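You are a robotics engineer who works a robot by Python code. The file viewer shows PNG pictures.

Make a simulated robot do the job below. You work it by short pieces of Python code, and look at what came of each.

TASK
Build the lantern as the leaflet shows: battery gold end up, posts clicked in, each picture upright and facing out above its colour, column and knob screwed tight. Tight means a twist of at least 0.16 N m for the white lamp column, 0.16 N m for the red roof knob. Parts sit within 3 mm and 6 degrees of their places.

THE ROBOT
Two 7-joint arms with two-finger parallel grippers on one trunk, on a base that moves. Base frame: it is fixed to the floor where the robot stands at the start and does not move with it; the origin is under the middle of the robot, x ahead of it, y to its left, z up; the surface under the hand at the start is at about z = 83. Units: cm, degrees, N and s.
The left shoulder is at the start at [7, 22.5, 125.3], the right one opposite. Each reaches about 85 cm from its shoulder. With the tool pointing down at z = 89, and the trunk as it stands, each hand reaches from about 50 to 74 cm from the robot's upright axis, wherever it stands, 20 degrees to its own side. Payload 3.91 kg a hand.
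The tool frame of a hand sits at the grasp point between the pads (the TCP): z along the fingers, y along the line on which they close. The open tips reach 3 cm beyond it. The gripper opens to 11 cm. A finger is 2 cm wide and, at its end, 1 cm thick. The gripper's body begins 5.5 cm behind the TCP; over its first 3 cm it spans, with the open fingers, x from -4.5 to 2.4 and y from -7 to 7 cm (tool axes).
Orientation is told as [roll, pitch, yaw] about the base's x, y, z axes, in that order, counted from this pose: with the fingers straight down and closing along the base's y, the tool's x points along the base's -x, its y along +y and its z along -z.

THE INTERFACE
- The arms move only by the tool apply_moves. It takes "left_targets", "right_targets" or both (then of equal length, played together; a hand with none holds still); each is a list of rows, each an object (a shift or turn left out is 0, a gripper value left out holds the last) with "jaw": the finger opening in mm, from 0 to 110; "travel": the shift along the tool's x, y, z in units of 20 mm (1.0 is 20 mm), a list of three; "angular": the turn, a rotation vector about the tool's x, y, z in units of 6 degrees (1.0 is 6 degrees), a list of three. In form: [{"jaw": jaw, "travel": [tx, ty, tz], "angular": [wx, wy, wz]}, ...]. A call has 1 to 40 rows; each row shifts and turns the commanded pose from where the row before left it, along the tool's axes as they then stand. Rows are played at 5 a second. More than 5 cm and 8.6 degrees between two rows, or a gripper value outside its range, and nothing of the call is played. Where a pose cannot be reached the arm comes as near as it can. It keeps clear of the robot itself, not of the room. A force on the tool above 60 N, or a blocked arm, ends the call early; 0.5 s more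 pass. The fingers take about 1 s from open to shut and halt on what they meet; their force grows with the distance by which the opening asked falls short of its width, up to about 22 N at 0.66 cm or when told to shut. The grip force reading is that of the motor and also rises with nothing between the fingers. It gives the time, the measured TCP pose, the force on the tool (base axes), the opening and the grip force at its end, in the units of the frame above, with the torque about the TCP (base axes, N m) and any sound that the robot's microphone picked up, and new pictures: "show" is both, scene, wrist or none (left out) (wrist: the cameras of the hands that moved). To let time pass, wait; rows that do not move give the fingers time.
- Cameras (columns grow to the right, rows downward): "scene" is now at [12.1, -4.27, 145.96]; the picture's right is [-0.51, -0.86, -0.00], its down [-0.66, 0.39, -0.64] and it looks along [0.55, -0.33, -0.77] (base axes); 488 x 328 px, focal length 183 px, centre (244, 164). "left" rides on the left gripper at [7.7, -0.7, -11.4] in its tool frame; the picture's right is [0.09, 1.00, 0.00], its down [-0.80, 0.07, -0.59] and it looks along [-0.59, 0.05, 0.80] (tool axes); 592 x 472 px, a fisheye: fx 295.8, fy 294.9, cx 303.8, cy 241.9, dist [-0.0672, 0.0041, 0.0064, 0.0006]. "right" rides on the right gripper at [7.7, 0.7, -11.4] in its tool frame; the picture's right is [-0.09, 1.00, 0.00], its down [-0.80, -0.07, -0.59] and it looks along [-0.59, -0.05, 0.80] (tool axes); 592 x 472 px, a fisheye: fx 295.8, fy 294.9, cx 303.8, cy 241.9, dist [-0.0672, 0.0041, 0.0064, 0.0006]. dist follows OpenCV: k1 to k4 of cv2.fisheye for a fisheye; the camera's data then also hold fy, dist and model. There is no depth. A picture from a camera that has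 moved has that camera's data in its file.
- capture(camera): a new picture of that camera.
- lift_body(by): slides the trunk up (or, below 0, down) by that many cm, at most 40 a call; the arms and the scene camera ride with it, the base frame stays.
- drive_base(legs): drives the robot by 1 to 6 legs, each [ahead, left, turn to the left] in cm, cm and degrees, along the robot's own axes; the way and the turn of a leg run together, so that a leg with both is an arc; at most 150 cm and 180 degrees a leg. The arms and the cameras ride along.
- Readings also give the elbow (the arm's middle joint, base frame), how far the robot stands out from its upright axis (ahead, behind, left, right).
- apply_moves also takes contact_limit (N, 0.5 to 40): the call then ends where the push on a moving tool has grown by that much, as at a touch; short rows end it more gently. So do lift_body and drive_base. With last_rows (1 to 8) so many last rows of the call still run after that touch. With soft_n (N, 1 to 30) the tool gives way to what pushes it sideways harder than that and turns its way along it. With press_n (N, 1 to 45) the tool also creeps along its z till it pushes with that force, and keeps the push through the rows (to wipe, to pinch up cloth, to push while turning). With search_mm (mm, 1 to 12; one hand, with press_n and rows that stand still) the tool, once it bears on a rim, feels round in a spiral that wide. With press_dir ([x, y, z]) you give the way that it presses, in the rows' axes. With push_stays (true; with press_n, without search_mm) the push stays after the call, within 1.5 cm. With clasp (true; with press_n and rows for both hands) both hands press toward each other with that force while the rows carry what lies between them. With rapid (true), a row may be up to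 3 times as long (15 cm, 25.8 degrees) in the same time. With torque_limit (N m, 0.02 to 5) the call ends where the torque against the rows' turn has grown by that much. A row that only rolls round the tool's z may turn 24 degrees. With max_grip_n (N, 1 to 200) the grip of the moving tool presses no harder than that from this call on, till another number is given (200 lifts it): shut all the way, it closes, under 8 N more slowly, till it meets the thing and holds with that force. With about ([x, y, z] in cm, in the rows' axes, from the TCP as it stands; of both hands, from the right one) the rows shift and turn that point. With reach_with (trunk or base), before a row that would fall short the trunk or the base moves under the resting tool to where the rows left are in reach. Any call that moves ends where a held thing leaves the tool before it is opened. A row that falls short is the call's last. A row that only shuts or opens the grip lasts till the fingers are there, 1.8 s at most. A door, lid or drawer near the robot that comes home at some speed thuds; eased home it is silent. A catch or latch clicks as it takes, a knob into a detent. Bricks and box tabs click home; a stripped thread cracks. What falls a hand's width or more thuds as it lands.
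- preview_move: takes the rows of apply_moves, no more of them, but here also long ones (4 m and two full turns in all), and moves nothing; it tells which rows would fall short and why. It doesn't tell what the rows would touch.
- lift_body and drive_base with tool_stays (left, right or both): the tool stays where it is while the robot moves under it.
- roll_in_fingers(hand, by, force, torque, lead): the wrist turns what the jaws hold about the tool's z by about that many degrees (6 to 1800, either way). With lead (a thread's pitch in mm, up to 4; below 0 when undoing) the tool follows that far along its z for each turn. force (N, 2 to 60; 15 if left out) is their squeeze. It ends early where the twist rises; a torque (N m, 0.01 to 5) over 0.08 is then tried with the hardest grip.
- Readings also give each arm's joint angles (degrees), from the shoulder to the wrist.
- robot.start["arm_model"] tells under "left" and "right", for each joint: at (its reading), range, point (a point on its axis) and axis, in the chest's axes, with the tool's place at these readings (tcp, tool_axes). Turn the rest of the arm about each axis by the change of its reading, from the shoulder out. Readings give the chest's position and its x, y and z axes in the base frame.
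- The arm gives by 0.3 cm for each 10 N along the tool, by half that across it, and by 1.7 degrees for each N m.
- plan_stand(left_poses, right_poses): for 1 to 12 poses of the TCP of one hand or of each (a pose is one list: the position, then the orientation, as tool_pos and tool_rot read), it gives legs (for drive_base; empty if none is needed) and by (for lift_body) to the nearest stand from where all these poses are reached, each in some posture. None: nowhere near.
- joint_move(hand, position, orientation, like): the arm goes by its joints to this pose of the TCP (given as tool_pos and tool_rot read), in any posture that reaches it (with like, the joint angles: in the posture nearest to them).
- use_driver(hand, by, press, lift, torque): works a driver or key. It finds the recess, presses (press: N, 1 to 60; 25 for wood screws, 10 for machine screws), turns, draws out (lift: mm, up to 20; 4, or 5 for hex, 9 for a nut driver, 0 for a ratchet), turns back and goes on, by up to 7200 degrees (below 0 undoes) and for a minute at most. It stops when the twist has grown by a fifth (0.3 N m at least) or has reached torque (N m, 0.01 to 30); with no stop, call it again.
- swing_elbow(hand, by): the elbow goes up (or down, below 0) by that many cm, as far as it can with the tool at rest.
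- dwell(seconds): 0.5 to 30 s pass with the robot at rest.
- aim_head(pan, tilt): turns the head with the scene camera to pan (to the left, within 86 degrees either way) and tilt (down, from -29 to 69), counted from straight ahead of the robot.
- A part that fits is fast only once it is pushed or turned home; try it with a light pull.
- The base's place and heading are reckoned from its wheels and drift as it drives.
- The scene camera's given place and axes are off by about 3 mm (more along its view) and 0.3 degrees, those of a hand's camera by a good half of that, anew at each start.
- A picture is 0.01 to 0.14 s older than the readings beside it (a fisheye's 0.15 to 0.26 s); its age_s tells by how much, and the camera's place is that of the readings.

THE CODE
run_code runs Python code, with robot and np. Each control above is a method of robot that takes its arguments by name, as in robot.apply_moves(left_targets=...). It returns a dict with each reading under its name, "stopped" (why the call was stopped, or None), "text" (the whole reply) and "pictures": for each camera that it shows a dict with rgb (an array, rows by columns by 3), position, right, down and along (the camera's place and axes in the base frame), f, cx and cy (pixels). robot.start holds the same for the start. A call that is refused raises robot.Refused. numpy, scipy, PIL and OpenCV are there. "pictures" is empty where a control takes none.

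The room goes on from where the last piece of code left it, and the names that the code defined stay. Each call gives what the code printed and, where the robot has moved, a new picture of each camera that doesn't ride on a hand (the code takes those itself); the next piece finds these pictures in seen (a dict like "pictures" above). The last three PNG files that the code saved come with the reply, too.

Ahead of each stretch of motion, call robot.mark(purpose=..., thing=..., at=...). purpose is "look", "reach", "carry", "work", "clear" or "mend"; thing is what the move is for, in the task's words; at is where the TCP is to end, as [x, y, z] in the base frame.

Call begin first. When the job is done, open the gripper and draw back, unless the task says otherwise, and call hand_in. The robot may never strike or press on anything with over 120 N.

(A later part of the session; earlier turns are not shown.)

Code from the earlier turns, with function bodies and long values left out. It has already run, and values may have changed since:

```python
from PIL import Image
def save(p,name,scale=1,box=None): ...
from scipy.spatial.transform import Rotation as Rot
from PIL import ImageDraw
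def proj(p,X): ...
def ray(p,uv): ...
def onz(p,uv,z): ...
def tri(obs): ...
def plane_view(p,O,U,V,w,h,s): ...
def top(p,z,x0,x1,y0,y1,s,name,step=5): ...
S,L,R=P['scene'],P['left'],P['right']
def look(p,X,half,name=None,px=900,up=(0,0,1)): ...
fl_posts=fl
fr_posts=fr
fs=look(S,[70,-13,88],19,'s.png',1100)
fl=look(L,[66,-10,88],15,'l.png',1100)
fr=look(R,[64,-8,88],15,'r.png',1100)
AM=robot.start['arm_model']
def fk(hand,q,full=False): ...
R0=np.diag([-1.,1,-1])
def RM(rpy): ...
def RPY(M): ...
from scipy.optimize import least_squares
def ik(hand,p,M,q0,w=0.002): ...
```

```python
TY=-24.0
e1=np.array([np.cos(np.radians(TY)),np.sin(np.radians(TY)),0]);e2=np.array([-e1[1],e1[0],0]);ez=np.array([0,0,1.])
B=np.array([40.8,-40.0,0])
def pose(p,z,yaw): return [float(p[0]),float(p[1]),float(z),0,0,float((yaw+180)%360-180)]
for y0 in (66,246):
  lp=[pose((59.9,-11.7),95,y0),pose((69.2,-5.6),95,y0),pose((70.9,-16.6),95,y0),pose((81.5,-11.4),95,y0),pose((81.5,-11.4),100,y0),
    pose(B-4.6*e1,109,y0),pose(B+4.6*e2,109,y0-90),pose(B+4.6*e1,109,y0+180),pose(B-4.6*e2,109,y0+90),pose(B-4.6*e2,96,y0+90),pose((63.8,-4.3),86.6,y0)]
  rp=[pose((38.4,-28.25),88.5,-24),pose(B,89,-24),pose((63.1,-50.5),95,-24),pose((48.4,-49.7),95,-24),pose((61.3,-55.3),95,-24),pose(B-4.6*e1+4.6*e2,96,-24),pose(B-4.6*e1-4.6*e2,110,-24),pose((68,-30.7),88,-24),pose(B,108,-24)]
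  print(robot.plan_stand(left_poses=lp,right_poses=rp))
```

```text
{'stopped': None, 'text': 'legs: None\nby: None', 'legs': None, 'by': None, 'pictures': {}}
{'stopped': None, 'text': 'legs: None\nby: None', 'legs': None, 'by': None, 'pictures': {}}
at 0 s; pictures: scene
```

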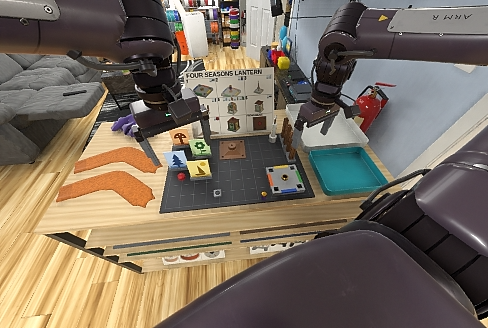

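```python
import time
def rotv(a,th):
    K=np.array([[0,-a[2],a[1]],[a[2],0,-a[0]],[-a[1],a[0],0]])
    return np.eye(3)+np.sin(th)[:,None,None]*K+(1-np.cos(th))[:,None,None]*(K@K)
def fkb(hand,Q):
    m=AM[hand];n=len(Q);Rm=np.tile(np.eye(3),(n,1,1));t=np.zeros((n,3));pts=[];axs=[]
    for i in range(7):
        a=np.array(m['axis'][i]);a=a/np.linalg.norm(a);p=np.array(m['point'][i])
        pts.append(Rm@p+t);axs.append(Rm@a)
        Ri=rotv(a,np.radians(Q[:,i]-m['at'][i]))
        t=np.einsum('nij,nj->ni',Rm,p-Ri@p)+t;Rm=Rm@Ri
    return Rm@np.array(m['tcp'])+t,Rm@np.array(m['tool_axes']).T,np.stack(pts,1),np.stack(axs,1)
def ikb(hand,T,Q,zd=(0,0,-1),mar=5,it=60):
    rg=np.array(AM[hand]['range']);Q=Q.copy();zd=np.array(zd,float)
    for k in range(it):
        p,M,pts,axs=fkb(hand,Q);z=M[:,:,2]
        e=np.c_[T-p,30*(zd-z)]
        J=np.concatenate([np.cross(axs,p[:,None]-pts),30*np.cross(axs,z[:,None])],2).transpose(0,2,1)
        for rep in range(2):
            dq=np.einsum('nji,nj->ni',J,np.linalg.solve(J@J.transpose(0,2,1)+2*np.eye(6),e[...,None])[...,0])
            lock=((Q<=rg[:,0]+mar+1e-6)&(dq<0))|((Q>=rg[:,1]-mar-1e-6)&(dq>0))
            J=J*(~lock)[:,None,:]
        dq=np.degrees(dq);dq/=np.maximum(1,np.abs(dq).max(1)/15)[:,None]
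        Q=np.clip(Q+dq,rg[:,0]+mar,rg[:,1]-mar)
    return Q,np.linalg.norm(e,axis=1)
xs=np.arange(75,19,-5);ys=np.arange(60,-41,-5)
rng=np.random.default_rng(0);rg=np.array(AM['left']['range'])
t0=time.time()
for dz in (-40,-30,-20,-10):
    T=np.array([[x,y,dz] for x in xs for y in ys],float)
    Q,e=ikb('left',T,np.tile(np.array(AM['left']['at']),(len(T),1)));okA=e<.1
    Q,e=ikb('left',T,np.tile(np.array([20,70,-20,80,0,0,0.]),(len(T),1)));okB=e<.1
    ok=np.zeros(len(T),bool)
    for k in range(8):
        Q,e=ikb('left',T,rng.uniform(rg[:,0],rg[:,1],(len(T),7)));ok|=e<.1
    print('dz',dz);print('   ',''.join('%4d'%y for y in ys))
    c=np.where(okA&okB,'#',np.where(okA,'A',np.where(okB,'B',np.where(ok,'o','.')))).reshape(len(xs),-1)
    for x,row in zip(xs,c): print('%3d'%x,''.join('%4s'%k for k in row))
print(time.time()-t0)
```

```text
dz -40
      60  55  50  45  40  35  30  25  20  15  10   5   0  -5 -10 -15 -20 -25 -30 -35 -40
 75    .   .   .   .   .   .   .   .   .   .   .   .   .   .   .   .   .   .   .   .   .
 70    .   .   .   .   .   .   .   .   .   .   .   .   .   .   .   .   .   .   .   .   .
 65    .   .   .   B   B   B   #   #   #   #   B   B   .   .   .   .   .   .   .   .   .
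 60    .   B   B   #   #   #   #   #   #   #   #   #   #   B   .   .   .   .   .   .   .
 55    B   #   #   #   #   #   #   #   #   #   #   #   #   #   .   .   .   .   .   .   .
 50    #   #   #   #   #   #   #   #   #   #   #   #   #   #   o   .   .   .   .   .   .
 45    #   #   #   #   #   #   #   #   #   #   #   #   #   #   #   .   .   .   .   .   .
 40    #   #   #   #   #   #   #   #   #   #   #   #   #   #   #   A   .   .   .   .   .
 35    #   #   #   #   #   #   #   A   #   #   #   #   #   A   #   #   .   .   .   .   .
 30    #   #   #   #   #   #   #   #   A   A   #   #   #   #   #   #   .   .   .   .   .
 25    #   #   #   #   #   #   #   #   A   A   #   #   #   #   #   #   B   .   .   .   .
 20    #   #   #   #   #   #   o   .   .   A   #   #   A   #   #   B   B   .   .   .   .
dz -30
      60  55  50  45  40  35  30  25  20  15  10   5   0  -5 -10 -15 -20 -25 -30 -35 -40
 75    .   .   .   .   .   .   .   .   .   .   .   .   .   .   .   .   .   .   .   .   .
 70    .   .   .   .   .   B   o   o   o   o   o   .   .   .   .   .   .   .   .   .   .
 65    .   .   B   .   o   #   #   #   #   #   #   o   o   .   .   .   .   .   .   .   .
 60    B   o   #   #   #   #   #   #   #   #   #   #   #   .   .   .   .   .   .   .   .
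 55    o   #   #   #   #   #   #   #   #   #   #   #   #   #   .   .   .   .   .   .   .
 50    #   #   #   #   #   #   #   #   #   #   #   #   #   #   A   .   .   .   .   .   .
 45    #   #   #   #   #   #   #   #   #   #   #   #   #   #   #   .   .   .   .   .   .
 40    #   #   #   #   #   #   #   #   #   #   #   #   #   #   #   A   .   .   .   .   .
 35    B   B   #   B   B   #   #   #   #   A   #   #   #   #   #   A   .   .   .   .   .
 30    #   #   #   #   B   B   #   A   .   A   A   A   #   #   #   A   .   .   .   .   .
 25    B   #   #   #   #   .   .   .   .   .   .   A   #   #   A   .   .   .   .   .   .
 20    #   #   #   #   .   .   .   .   .   .   .   .   A   A   A   .   .   .   .   .   .
dz -20
      60  55  50  45  40  35  30  25  20  15  10   5   0  -5 -10 -15 -20 -25 -30 -35 -40
 75    .   .   .   .   .   .   .   .   .   .   .   .   .   .   .   .   .   .   .   .   .
 70    .   .   .   .   o   o   o   o   o   o   o   o   .   .   .   .   .   .   .   .   .
 65    .   .   o   o   .   o   #   #   #   #   #   o   .   .   .   .   .   .   .   .   .
 60    o   o   o   #   #   #   #   #   #   #   #   #   #   .   .   .   .   .   .   .   .
 55    .   o   #   #   #   #   #   #   #   #   #   #   #   #   .   .   .   .   .   .   .
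 50    B   B   B   #   #   #   #   #   #   #   #   #   #   #   #   .   .   .   .   .   .
 45    B   B   B   B   B   #   #   #   #   #   #   #   #   #   #   .   .   .   .   .   .
 40    B   B   B   B   B   B   #   #   #   #   #   #   #   #   #   #   .   .   .   .   .
 35    B   B   B   B   B   B   B   #   #   #   A   A   #   #   #   #   .   .   .   .   .
 30    B   B   #   B   B   B   .   .   .   .   A   A   A   A   #   #   .   .   .   .   .
 25    B   B   B   B   .   .   .   .   .   .   .   .   A   A   #   #   .   .   .   .   .
 20    B   B   B   B   .   .   .   .   .   .   .   .   A   A   A   .   .   .   .   .   .
dz -10
      60  55  50  45  40  35  30  25  20  15  10   5   0  -5 -10 -15 -20 -25 -30 -35 -40
 75    .   .   .   .   .   .   .   .   .   .   .   .   .   .   .   .   .   .   .   .   .
 70    .   .   .   .   .   o   o   o   .   o   o   .   .   .   .   .   .   .   .   .   .
 65    .   .   o   o   .   .   .   .   .   .   .   .   o   .   .   .   .   .   .   .   .
 60    o   o   .   o   o   o   .   #   #   #   #   #   #   .   .   .   .   .   .   .   .
 55    .   .   o   o   o   o   #   #   #   #   #   #   #   #   .   .   .   .   .   .   .
 50    B   B   B   B   B   o   #   #   #   #   #   #   #   #   #   .   .   .   .   .   .
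 45    B   B   B   B   B   B   #   #   #   #   #   #   #   #   #   .   .   .   .   .   .
 40    B   B   B   B   B   B   B   #   #   A   A   #   #   #   #   #   .   .   .   .   .
 35    B   B   B   B   B   B   B   #   #   #   A   A   A   #   #   #   .   .   .   .   .
 30    B   B   B   B   B   B   B   .   .   #   A   A   A   A   A   #   .   .   .   .   .
 25    B   B   B   B   B   .   .   .   .   .   .   A   A   A   A   A   .   .   .   .   .
 20    B   B   o   o   .   .   .   .   .   .   .   .   A   A   A   A   .   .   .   .   .
2.2436604499816895
at 0 s; pictures: none, as the robot has not moved
```

```python
ST=dict(robot.start)
def cur(hand): return np.array(ST[hand+'_tool_pos'],float),RM(ST[hand+'_tool_rot'])
def mkrow(p0,M0,p1,M1,jaw=None):
    r={'travel':[float(v) for v in M0.T@(p1-p0)/2.0],'angular':[float(v) for v in np.degrees(Rot.from_matrix(M0.T@M1).as_rotvec())/6]}
    if jaw is not None: r['jaw']=float(jaw)
    return r
def Rz(a): return Rot.from_euler('z',a,degrees=True).as_matrix()
def D(yaw): return RM([0,0,yaw])
def prev(hand,seq,stand=(0,0,0,0),y0=0):
    p,M=cur(hand);rows=[];idx=[]
    for k,(X,yaw) in enumerate(seq):
        q=Rz(-stand[2])@(np.array(X,float)-[stand[0],stand[1],stand[3]]);yw=yaw-stand[2]
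        n=int(abs(yw-y0)//170)+1;pa=p
        for i in range(1,n+1):
            p1=pa+(q-pa)*i/n;M1=D(y0+(yw-y0)*i/n);rows.append(mkrow(p,M,p1,M1));p,M=p1,M1;idx.append(k)
        y0=yw
    return robot.preview_move(**{hand+'_targets':rows})['text'],idx
def Z(p,z): return np.array([p[0],p[1],z],float)
print('wall',onz(R,(30,78),0),onz(S,(400,175),0))
for stand in [(7,-11,-37,0),(7,-11,-37,-6),(9,-8,-35,-4)]:
    print(stand,np.dot(stand[:2],e1[:2]))
    print(prev('left',[(Z((81.5,-11.4),100),66),(Z((81.5,-11.4),95),66),(Z((81.5,-11.4),108),66),(Z(B+4.8*e2,109),-24),(Z(B+4.8*e2,96),-24),(Z((70.9,-16.6),95),66),(Z(B-4.8*e2,112),156),(Z(B-4.8*e2,96),156),(Z((59.9,-11.7),95),66),(Z(B+4.8*e1,109),246),(Z(B+4.8*e1,96),246)],stand))
    print(prev('right',[(Z((38.4,-28.25),88.5),-24),(Z(B,89),-24),(Z((63.1,-50.5),105),-24),(Z((63.1,-50.5),95),-24),(Z(B,100),-24),(Z((61.3,-55.3),95),-24),(Z((61.3,-55.3),110),-24),(Z(B-4.8*e1+4.8*e2,96),-24),(Z((68,-30.7),88),-24),(Z((68,-30.7),106),-24),(Z(B,108),-24)],stand))
```

```text
wall [ -11.04 -196.43    0.  ] [  25.98 -191.99    0.  ]
(7, -11, -37, 0) 10.868921277332008
('every row is in reach', [0, 1, 2, 3, 4, 5, 6, 7, 8, 9, 9, 10])
('right hand would fall short: row 1, 2, 3, 4, 5, 6, 7, 8, 9, 10, 11 (row 1: joint 1, 2 at its end (1 is at the shoulder); short by 18.8 cm and 5.0 degrees; the last pose is in reach with the trunk moved by -40.0 cm; with reach_with the robot looks for a place from which the rows are in reach)', [0, 1, 2, 3, 4, 5, 6, 7, 8, 9, 10])
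(7, -11, -37, -6) 10.868921277332008
('left hand would fall short: row 3 (row 3: joint 3, 5 at its end (1 is at the shoulder); short by 1.2 cm and 0.0 degrees; another posture of the arm reaches the last pose; with reach_with the robot looks for a place from which the rows are in reach)', [0, 1, 2, 3, 4, 5, 6, 7, 8, 9, 9, 10])
('right hand would fall short: row 1, 2, 3, 4, 5, 6, 7, 8, 9, 10, 11 (row 1: joint 1, 2, 7 at its end (1 is at the shoulder); short by 16.5 cm and 5.0 degrees; the last pose is in reach with the trunk moved by -35.0 cm; with reach_with the robot looks for a place from which the rows are in reach)', [0, 1, 2, 3, 4, 5, 6, 7, 8, 9, 10])
(9, -8, -35, -4) 11.47580226338981
('every row is in reach', [0, 1, 2, 3, 4, 5, 6, 7, 8, 9, 9, 10])
('right hand would fall short: row 1, 2, 3, 4, 5, 6, 7, 8, 9, 10, 11 (row 1: joint 1, 2, 7 at its end (1 is at the shoulder); short by 12.7 cm and 3.0 degrees; the last pose is in reach with the trunk moved by -30.0 cm; with reach_with the robot looks for a place from which the rows are in reach)', [0, 1, 2, 3, 4, 5, 6, 7, 8, 9, 10])
at 0 s; pictures: scene
```

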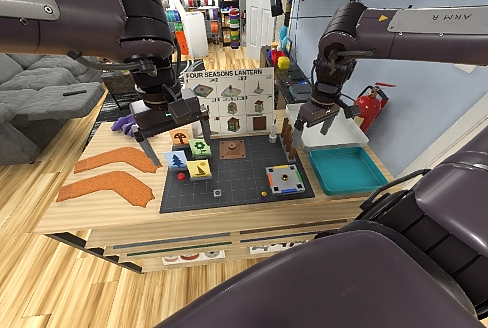

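```python
def best(hand,T,zd=(0,0,-1),n=150,show=4):
    rg=np.array(AM[hand]['range'])
    Q,e=ikb(hand,np.tile(np.array(T,float),(n,1)),rng.uniform(rg[:,0],rg[:,1],(n,7)),zd=zd,mar=0)
    Q=Q[e<.05]
    if not len(Q): print('  none');return
    m=np.minimum(Q-rg[:,0],rg[:,1]-Q)[:,:6].min(1);p,M,pts,_=fkb(hand,Q)
    o=np.argsort(-m);kept=[]
    for i in o:
        if all(np.abs(Q[i,:6]-Q[j,:6]).max()>25 for j in kept):
            kept.append(i);yaw=RPY(M[i])[2];sg=1 if hand=='left' else -1
            print('  ',np.round(Q[i,:6]),'m %.0f'%m[i],'elbow',np.round(pts[i,3]),'yaw at j7=0: %.0f'%((yaw-sg*Q[i,6])%360))
        if len(kept)>=show:break
for T in [(44,-3,-36),(40,2,-29),(40,2,-15),(50,2,-15),(68,2,-30),(70,-3,-15),(60,21,-37)]:
    print(T);best('right',T,show=5)
st=(7,-11,-37)
for n,X in dict(col=(63.1,-50.5),post=(61.3,-55.3),roof=(68,-30.7),orange=(81.5,-11.4),blue=(69.2,-5.6)).items(): print(n,Rz(37)@(Z(X,0)-[7,-11,0]))
```

```text
(44, -3, -36)
   [ 101.   12. -122.   96.  -59.    8.] m 25 elbow [ 36. -27.   5.] yaw at j7=0: 173
   [ 116.   -2. -144.   99.  -33.   19.] m 3 elbow [ 34. -20.  12.] yaw at j7=0: 188
   [  10.   -5.  -27.  101.    0. -112.] m 3 elbow [ 14. -19. -29.] yaw at j7=0: 27
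   [ 79.  18. -94.  90. -83. -11.] m 1 elbow [ 35. -30.  -6.] yaw at j7=0: 161
   [   8.  -14.  -16.  100.  -28. -114.] m 1 elbow [ 13. -14. -28.] yaw at j7=0: 44
(40, 2, -29)
   [ 117.    3. -124.  104.  -53.   19.] m 23 elbow [ 34. -22.  13.] yaw at j7=0: 189
   [ 132.  -10. -140.  107.  -26.   27.] m 7 elbow [ 29. -16.  19.] yaw at j7=0: 203
   [  96.   11. -101.   99.  -79.    4.] m 5 elbow [ 36. -26.   3.] yaw at j7=0: 178
(40, 2, -15)
   [ 143.    4. -125.  108.  -44.   42.] m 22 elbow [ 26. -22.  23.] yaw at j7=0: 195
   [ 125.   10. -106.  103.  -72.   31.] m 12 elbow [ 31. -26.  17.] yaw at j7=0: 183
   [ 156.   -7. -140.  110.  -14.   47.] m 7 elbow [ 20. -17.  27.] yaw at j7=0: 209
(50, 2, -15)
   [ 129.   -0. -125.   83.  -60.   44.] m 22 elbow [ 30. -20.  18.] yaw at j7=0: 172
   [ 141.   -8. -142.   88.  -30.   52.] m 5 elbow [ 26. -17.  22.] yaw at j7=0: 190
(68, 2, -30)
  none
(70, -3, -15)
  none
(60, 21, -37)
  none
col [68.58  2.22  0.  ]
post [70.03 -2.7   0.  ]
roof [60.57 20.98  0.  ]
orange [59.74 44.52  0.  ]
blue [46.43 41.75  0.  ]
at 0 s; pictures: none, as the robot has not moved
```

```python
def mir(X,stand):
    q=Rz(-stand[2])@(X-[stand[0],stand[1],0]);q[1]*=-1
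    return Rz(stand[2])@q+[stand[0],stand[1],0]
for (a,b,h,dz) in [(12,-12,-24,0),(12,-12,-24,-5),(12,-12,-24,4),(12,-14,-24,0)]:
    o=a*e1+b*e2;stand=(o[0],o[1],h,dz);print(stand)
    print(prev('left',[(Z((38.4,-28.25),88.5),20),(Z(B,89),20),(Z((81.5,-11.4),100),66),(Z((81.5,-11.4),95),66),(Z((81.5,-11.4),105),66),(Z(B+4.8*e2,109),-24),(Z(B+4.8*e2,96),-24),(Z((70.9,-16.6),95),66),(Z(B-4.8*e2,112),156),(Z(B-4.8*e2,96),156),(Z((59.9,-11.7),95),66),(Z(B+4.8*e1,109),246),(Z(B+4.8*e1,96),246),(Z((68,-30.7),88),156)],stand))
    print(prev('left',[(mir(X,stand),66) for X in [Z((63.1,-50.5),103),Z((63.1,-50.5),95),Z(B,100),Z((61.3,-55.3),95),Z((61.3,-55.3),101),Z(B-4.8*e1+4.8*e2,108),Z(B-4.8*e1+4.8*e2,96),Z(B-4.8*e1-4.8*e2,96)]],stand))
for T in [(66.2,-8.5,-30),(66.5,-13.6,-30),(41.6,-7.8,-29),(36.8,-12.6,-29)]:
    print(T);best('right',T,show=5)
# base footprint
print([np.round(np.linalg.norm(onz(L,uv,z)[:2]),1) for z in (10,20,30) for uv in [(333,38),(300,33),(375,25)]])
print([np.round(np.linalg.norm(onz(R,uv,z)[:2]),1) for z in (10,20,30) for uv in [(420,50),(445,50),(385,41)]])
```

```text
(np.float64(6.081705774801608), np.float64(-15.843385208620813), -24, 0)
('left hand would fall short: row 3, 4, 5 (row 3: joint 3 at its end (1 is at the shoulder); short by 0.8 cm and 1.0 degrees; another posture of the arm reaches the last pose; with reach_with the robot looks for a place from which the rows are in reach)', [0, 1, 2, 3, 4, 5, 6, 7, 8, 9, 10, 11, 11, 12, 13])
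('every row is in reach', [0, 1, 2, 3, 4, 5, 6, 7])
(np.float64(6.081705774801608), np.float64(-15.843385208620813), -24, -5)
('left hand would fall short: row 3, 4, 5 (row 3: joint 3, 7 at its end (1 is at the shoulder); short by 1.7 cm and 1.0 degrees; another posture of the arm reaches the last pose; with reach_with the robot looks for a place from which the rows are in reach)', [0, 1, 2, 3, 4, 5, 6, 7, 8, 9, 10, 11, 11, 12, 13])
('left hand would fall short: row 1 (row 1: joint 3 at its end (1 is at the shoulder); short by 0.9 cm and 2.0 degrees; another posture of the arm reaches the last pose; with reach_with the robot looks for a place from which the rows are in reach)', [0, 1, 2, 3, 4, 5, 6, 7])
(np.float64(6.081705774801608), np.float64(-15.843385208620813), -24, 4)
('left hand would fall short: row 3, 4, 5 (row 3: joint 3 at its end (1 is at the shoulder); short by 0.6 cm and 1.0 degrees; another posture of the arm reaches the last pose; with reach_with the robot looks for a place from which the rows are in reach)', [0, 1, 2, 3, 4, 5, 6, 7, 8, 9, 10, 11, 11, 12, 13])
('every row is in reach', [0, 1, 2, 3, 4, 5, 6, 7])
(np.float64(5.268232488650008), np.float64(-17.670476123906013), -24, 0)
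('left hand would fall short: row 3, 4, 5 (row 3: joint 3 at its end (1 is at the shoulder); short by 1.2 cm and 1.0 degrees; another posture of the arm reaches the last pose; with reach_with the robot looks for a place from which the rows are in reach)', [0, 1, 2, 3, 4, 5, 6, 7, 8, 9, 10, 11, 11, 12, 13])
('left hand would fall short: row 2 (row 2: joint 3 at its end (1 is at the shoulder); short by 0.5 cm and 0.0 degrees; another posture of the arm reaches the last pose; with reach_with the robot looks for a place from which the rows are in reach)', [0, 1, 2, 3, 4, 5, 6, 7])
(66.2, -8.5, -30)
   [ 67.  -7.  -1.  24. -59. -92.] m 16 elbow [ 35. -19. -10.] yaw at j7=0: 66
   [  56.  -10.    0.   42.  -33. -100.] m 13 elbow [ 32. -17. -15.] yaw at j7=0: 41
   [  53.  -10.   -7.   47.   -2. -101.] m 13 elbow [ 31. -17. -16.] yaw at j7=0: 15
   [  56.  -12.  -14.   43.   30. -100.] m 11 elbow [ 32. -16. -15.] yaw at j7=0: 348
   [ 63. -16. -12.  28.  55. -95.] m 7 elbow [ 33. -14. -11.] yaw at j7=0: 324
(66.5, -13.6, -30)
   [ 66.  -2.   3.  25. -64. -94.] m 20 elbow [ 35. -21. -10.] yaw at j7=0: 65
   [  58.   -9.  -14.   39.   48. -100.] m 14 elbow [ 33. -17. -14.] yaw at j7=0: 328
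   [  56.   -6.    5.   43.  -38. -101.] m 14 elbow [ 32. -19. -15.] yaw at j7=0: 40
   [  53.   -7.  -10.   49.   19. -102.] m 13 elbow [ 32. -18. -16.] yaw at j7=0: 353
   [  52.   -7.   -2.   50.   -9. -102.] m 13 elbow [ 31. -19. -17.] yaw at j7=0: 16
(41.6, -7.8, -29)
   [ 114.   22. -123.  111.  -61.   13.] m 23 elbow [ 33. -32.  11.] yaw at j7=0: 175
   [ 130.    9. -143.  114.  -35.   21.] m 4 elbow [ 31. -26.  18.] yaw at j7=0: 186
   [ 92.  29. -98. 107. -83.   0.] m 1 elbow [ 34. -35.   1.] yaw at j7=0: 168
(36.8, -12.6, -29)
   [ 118.   32. -128.  125.  -59.    8.] m 19 elbow [ 30. -37.  12.] yaw at j7=0: 177
   [  96.   40. -102.  122.  -80.   -0.] m 4 elbow [ 31. -40.   2.] yaw at j7=0: 171
   [-64. 146.  56. 124. -62.   7.] m 1 elbow [ 30. -37.  10.] yaw at j7=0: 176
[np.float64(25.7), np.float64(26.5), np.float64(25.1), np.float64(26.5), np.float64(27.4), np.float64(24.6), np.float64(27.3), np.float64(28.2), np.float64(24.5)]
[np.float64(25.9), np.float64(27.7), np.float64(26.2), np.float64(26.3), np.float64(26.2), np.float64(28.1), np.float64(27.4), np.float64(25.6), np.float64(30.2)]
at 0 s; pictures: scene
```

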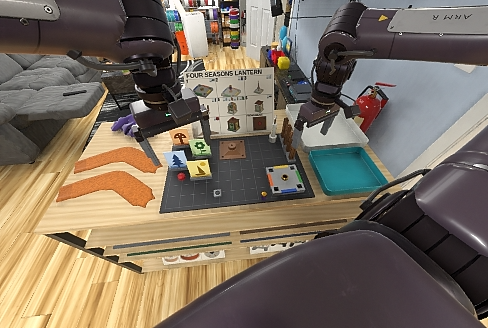

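```python
def topT(p,z,c,half,name,px=1000,yaw=None,step=2):
    # top view in table axes (up = e1, left = e2) round point c
    a1,a2=(e1,e2) if yaw is None else (Rz(yaw)[:,0],Rz(yaw)[:,1])
    s=px/(2*half);O=Z(c,z)+half*a1+half*a2
    a=plane_view(p,O,-a2,-a1,2*half,2*half,s)
    im=Image.fromarray(a);d=ImageDraw.Draw(im)
    if step:
      for u in np.arange(-(half//step)*step,half,step):
        for v in np.arange(-(half//step)*step,half,step):
            i,j=(half+u)*s,(half+v)*s;d.line([i-3,j,i+3,j],fill=(255,0,255));d.line([i,j-3,i,j+3],fill=(255,0,255))
    if name: im.save(name)
    f=lambda i,j:(p,tuple(proj(p,O-i/s*a2-j/s*a1)))
    f.im=np.array(im);f.X=lambda i,j:O-i/s*a2-j/s*a1
    return f
a=topT(R,83.0,42*e1-20*e2,16,'r.png');b=topT(S,83.0,42*e1-10*e2,24,'s.png');c=topT(R,84.9,B,8,'l.png',step=1)
for (a,b,h,dz) in [(13,-10,-24,0),(13,-10,-24,3)]:
    o=a*e1+b*e2;stand=(o[0],o[1],h,dz);print(stand)
    print(prev('left',[(Z((38.4,-28.25),88.5),20),(Z(B,89),20),(Z((81.5,-11.4),100),66),(Z((81.5,-11.4),95),66),(Z((81.5,-11.4),105),66),(Z(B+4.8*e2,109),-24),(Z(B+4.8*e2,96),-24),(Z((70.9,-16.6),95),66),(Z(B-4.8*e2,112),156),(Z(B-4.8*e2,96),156),(Z((59.9,-11.7),95),66),(Z(B+4.8*e1,109),246),(Z(B+4.8*e1,96),246),(Z((68,-30.7),88),156)],stand))
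    print(prev('left',[(mir(X,stand),66) for X in [Z((63.1,-50.5),103),Z((63.1,-50.5),95),Z(B,100),Z((61.3,-55.3),95),Z((61.3,-55.3),101),Z(B-4.8*e1+4.8*e2,108),Z(B-4.8*e1+4.8*e2,96),Z(B-4.8*e1-4.8*e2,96)]],stand))
```

```text
(np.float64(7.808724518595809), np.float64(-14.423030936411411), -24, 0)
('every row is in reach', [0, 1, 2, 3, 4, 5, 6, 7, 8, 9, 10, 11, 11, 12, 13])
('every row is in reach', [0, 1, 2, 3, 4, 5, 6, 7])
(np.float64(7.808724518595809), np.float64(-14.423030936411411), -24, 3)
('every row is in reach', [0, 1, 2, 3, 4, 5, 6, 7, 8, 9, 10, 11, 11, 12, 13])
('every row is in reach', [0, 1, 2, 3, 4, 5, 6, 7])
at 0 s; pictures: scene, r.png, s.png, l.png
```

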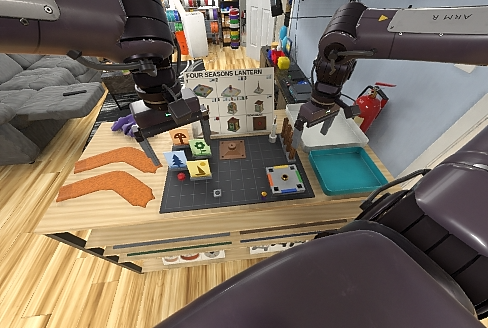

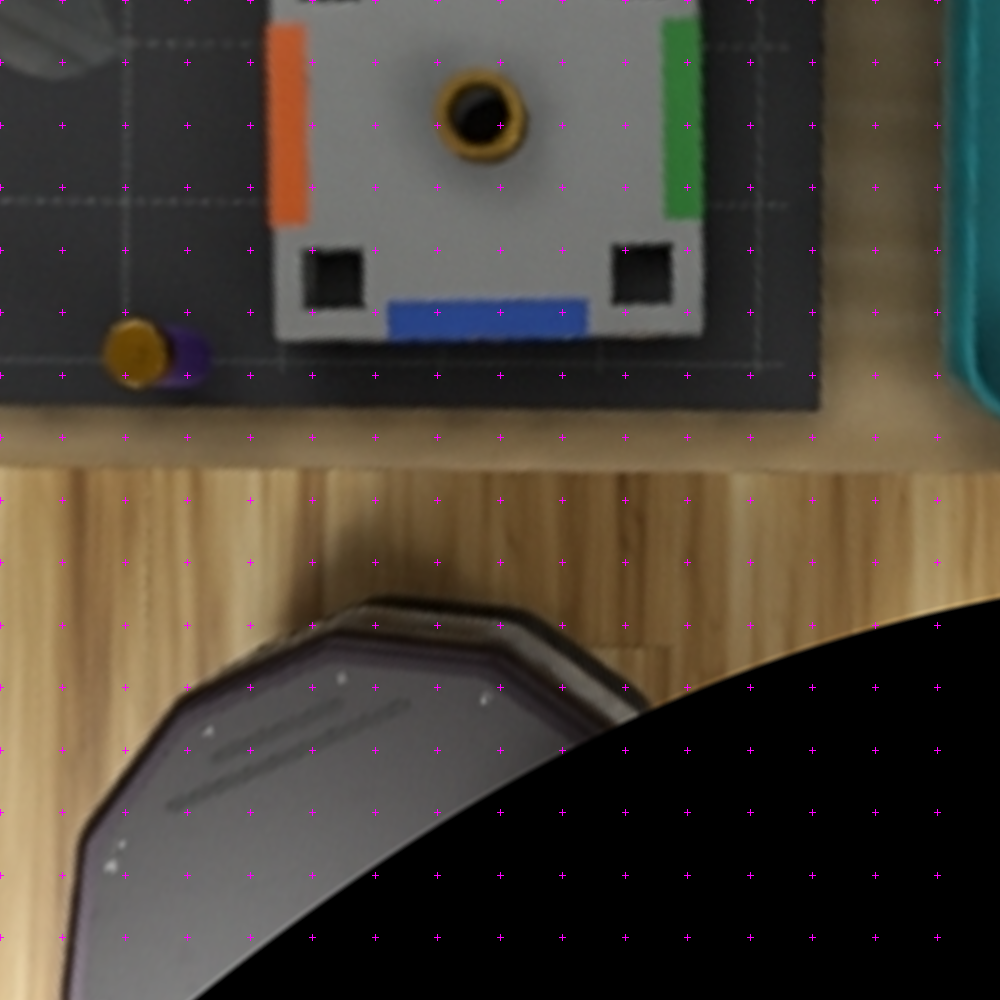

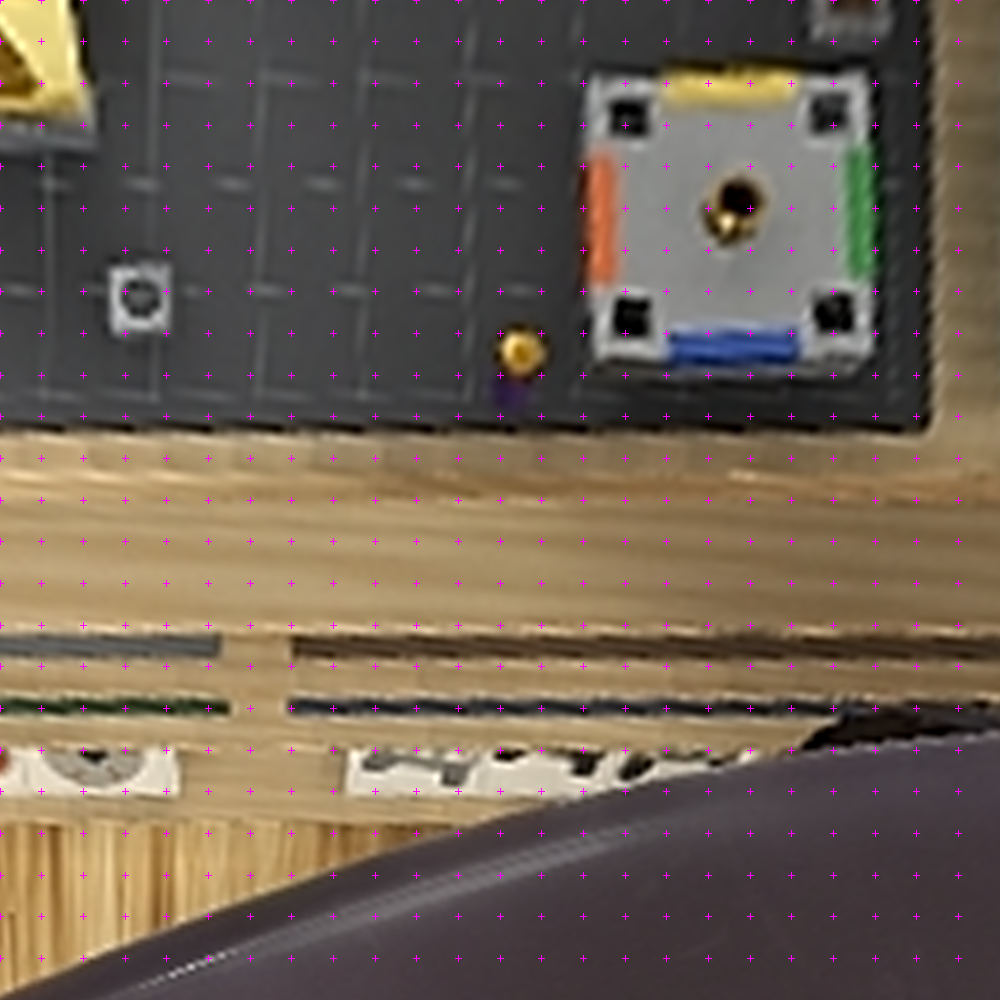

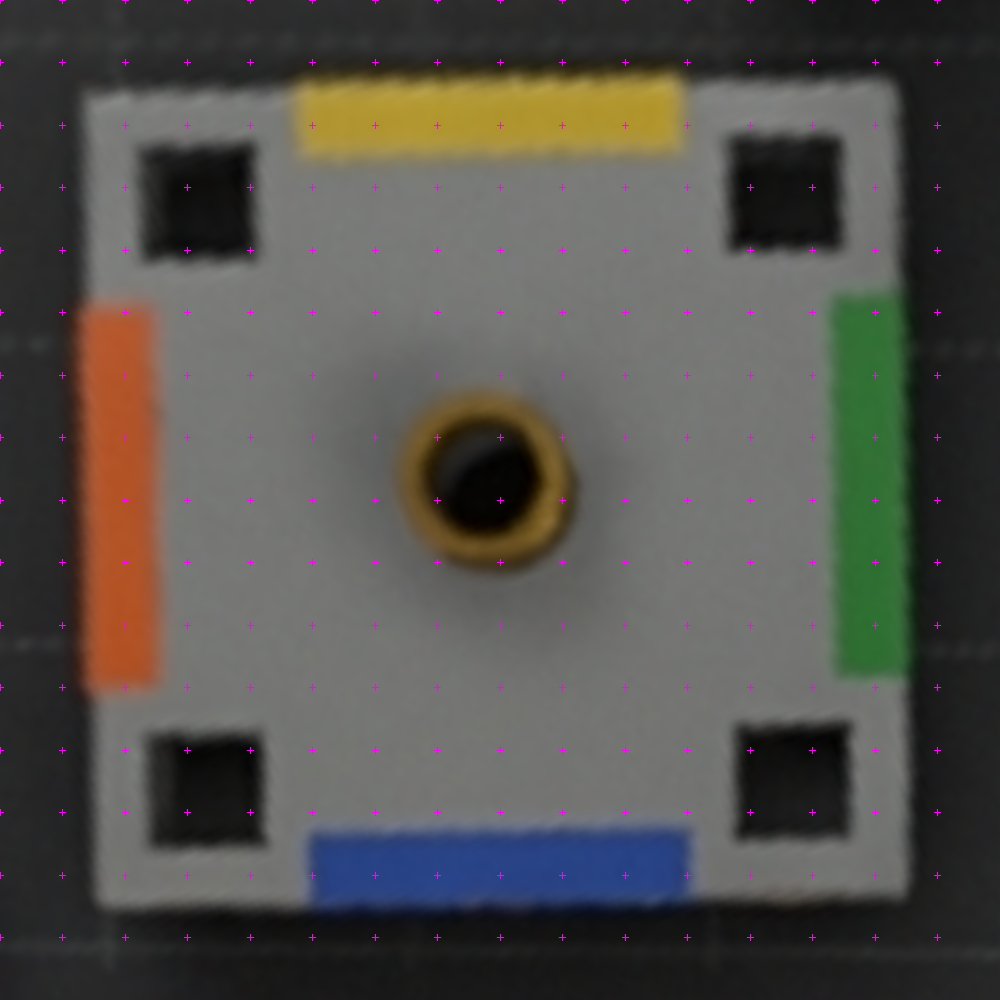

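```python
def upd(r,show=True):
    for k,v in r.items():
        if k not in('pictures',): ST[k]=v
    if show: print(r['text'])
    return r
tg=13.2*e1-10*e2;x,y,h=ST['robot x, y, heading']
d=(Rz(-h)@(tg-[x,y,0]))[:2];th=np.radians(-24-h)
V=np.array([[np.sin(th),-(1-np.cos(th))],[1-np.cos(th),np.sin(th)]])/th
leg=np.linalg.solve(V,d);print(leg)
at=tg+Rz(-24)@(cur('left')[0]-[x,y,0])
robot.mark(purpose='reach',thing='battery',at=[float(v) for v in at])
r=upd(robot.drive_base(legs=[[float(leg[0]),float(leg[1]),float(np.degrees(th))]]))
PICS=[]
def cap(c):
    p=robot.capture(camera=c)['pictures'][c];p=dict(p);p['cam']=c
    if c!='scene': p['tp'],p['tM']=cur(c)
    p['id']=len(PICS);PICS.append(p);return p
time.sleep(.4)
S1,L1,R1=cap('scene'),cap('left'),cap('right')
save(L1,'l.png',2);save(R1,'r.png',2);save(S1,'s.png',2.5)
```

```text
[ 11.13 -12.43]
clock: 2.1
left_tool_pos: [45.8, -38.8, 118.85]
left_tool_rot: [0.4, 0.2, -23.8]
left_wrist_force: [0.3, 0.4, 0.5]
left_moment: [0.02, 0.02, 0.01]
left_finger_gap: 10.98
left_gripper_force: 0.0
left_joint angles: [147.9, -5.0, -123.4, 89.0, -50.0, 58.2, -172.1]
left_elbow: [37.43, -7.66, 149.79]
right_tool_pos: [25.8, -70.02, 109.46]
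right_tool_rot: [0.2, 0.1, -23.9]
right_wrist_force: [0.2, -0.7, 0.1]
right_moment: [0.01, -0.03, 0.0]
right_finger_gap: 11.0
right_gripper_force: 0.1
right_joint angles: [-1.9, 119.3, 2.3, 112.7, -77.9, 26.8, 116.7]
right_elbow: [-2.76, -62.95, 139.99]
trunk travel left (down, up): [-74.8, 19.2]
robot x, y, heading: [8.15, -14.45, -23.9]
stands out: [48.6, 26.5, 28.1, 56.9]
chest position: [8.61, -15.11, 125.29]
chest axes: [[0.9139, -0.4059, -0.0039], [0.4059, 0.9139, 0.0038], [0.002, -0.005, 1.0]]
head pan, tilt: [-30.7, 49.9]
at 2 s; pictures: scene, l.png, r.png, s.png
```

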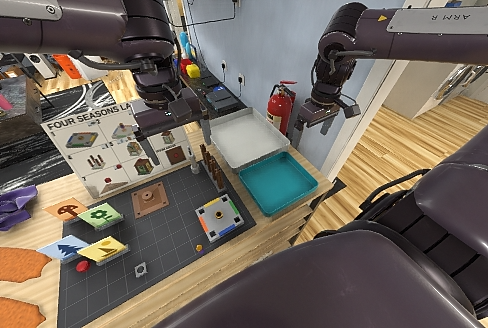

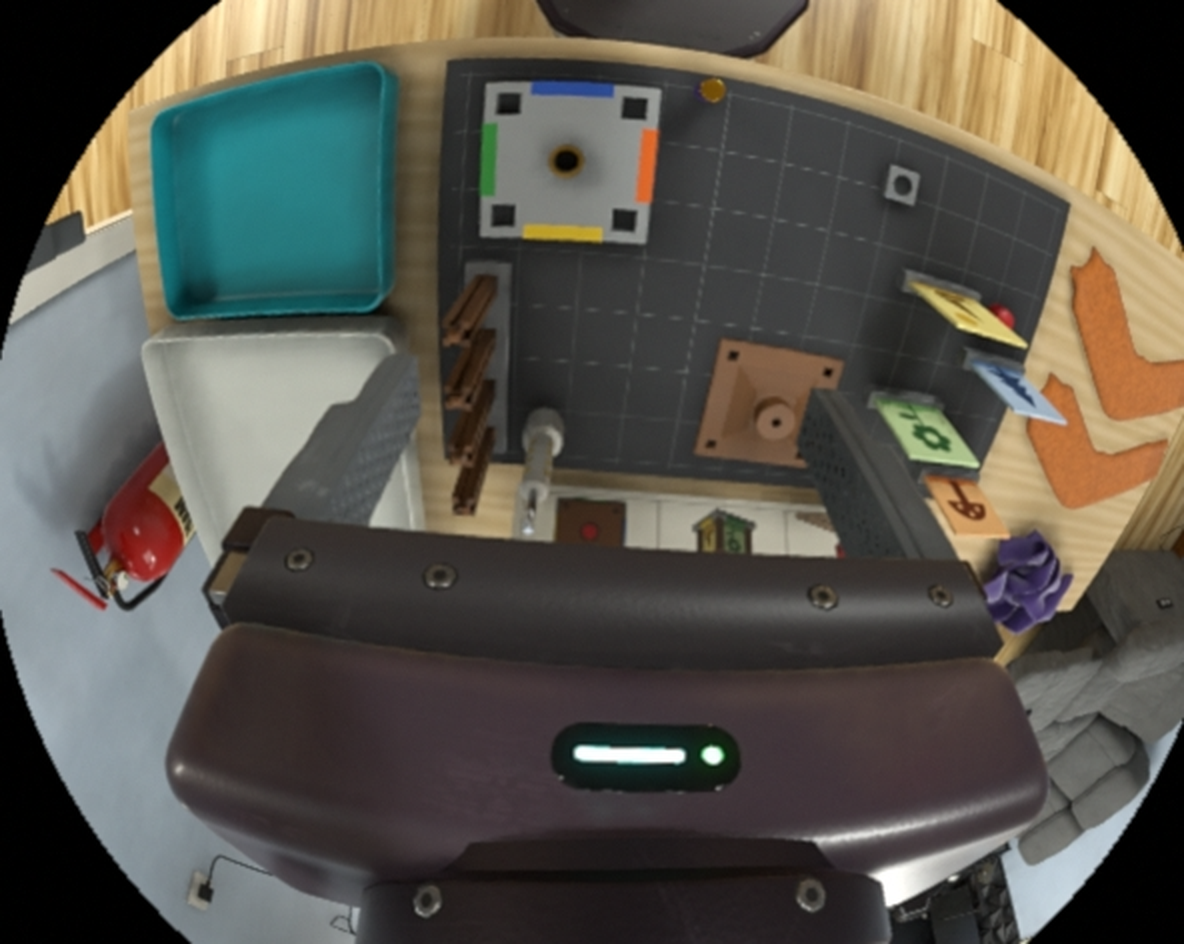

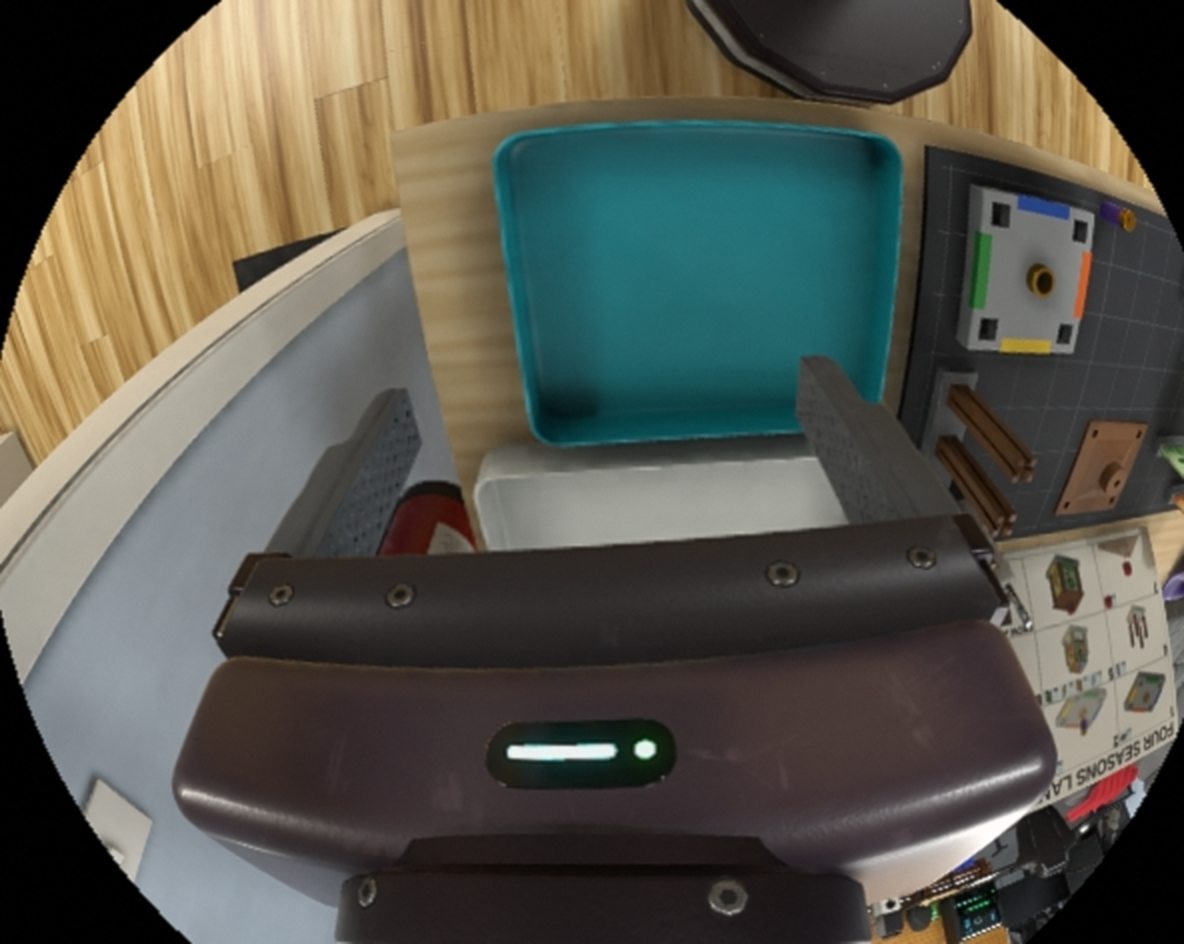

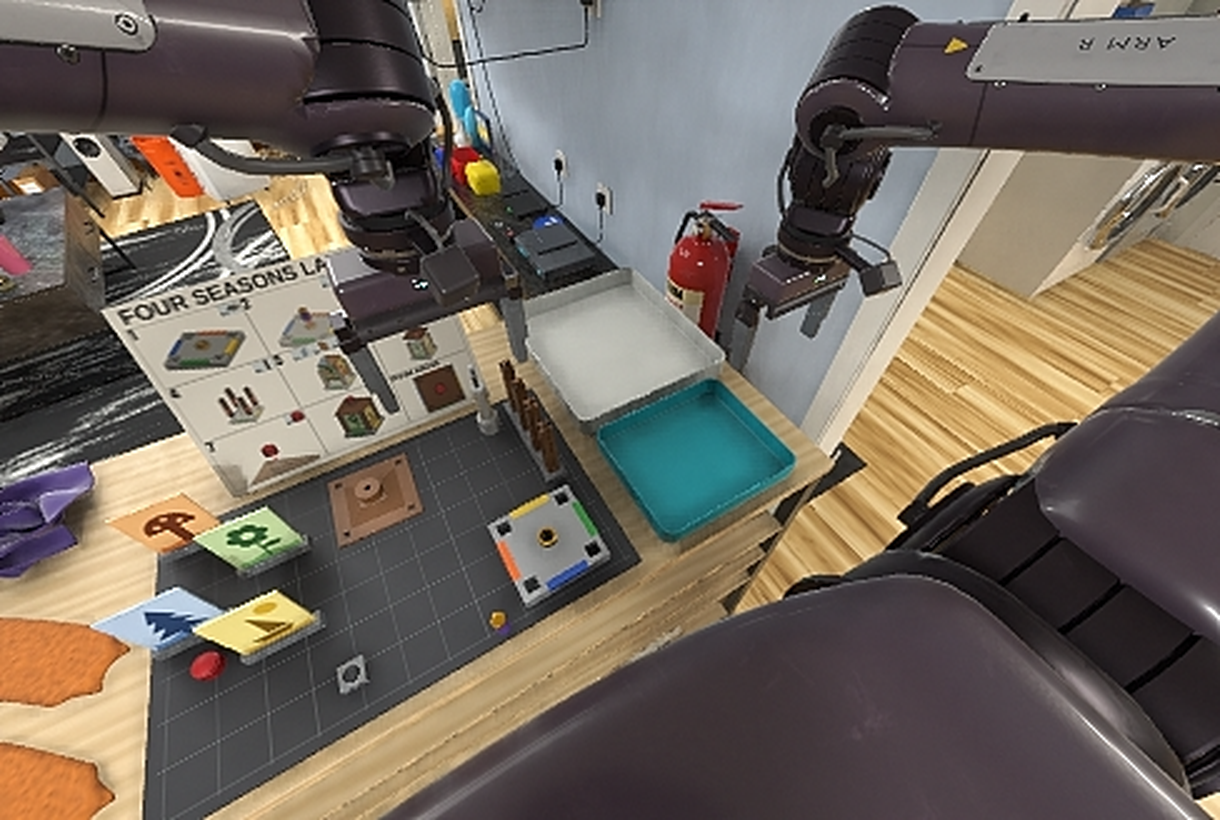

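```python
look(R1,[80,-33,94],20,'r.png',1200)
look(S1,[80,-33,94],20,'s.png',1100)
a=topT(L1,84.9,B+3*e2,12,None,px=700,step=1);b=topT(R1,84.9,B+3*e2,12,None,px=700,step=1)
Image.fromarray(np.hstack([a.im,b.im])).save('l.png')
for p in (L1,R1):
    M=p['tM'];print(M.T@(p['position']-p['tp']),np.round(M.T@p['right'],4).tolist(),np.round(M.T@p['along'],4).tolist())
```

```text
[  7.82  -0.61 -11.35] [0.0832, 0.9966, 0.0026] [-0.5926, 0.0474, 0.8041]
[  7.71   0.85 -11.47] [-0.0875, 0.9962, -0.0003] [-0.5911, -0.0517, 0.805]
at 2 s; pictures: r.png, s.png, l.png
```

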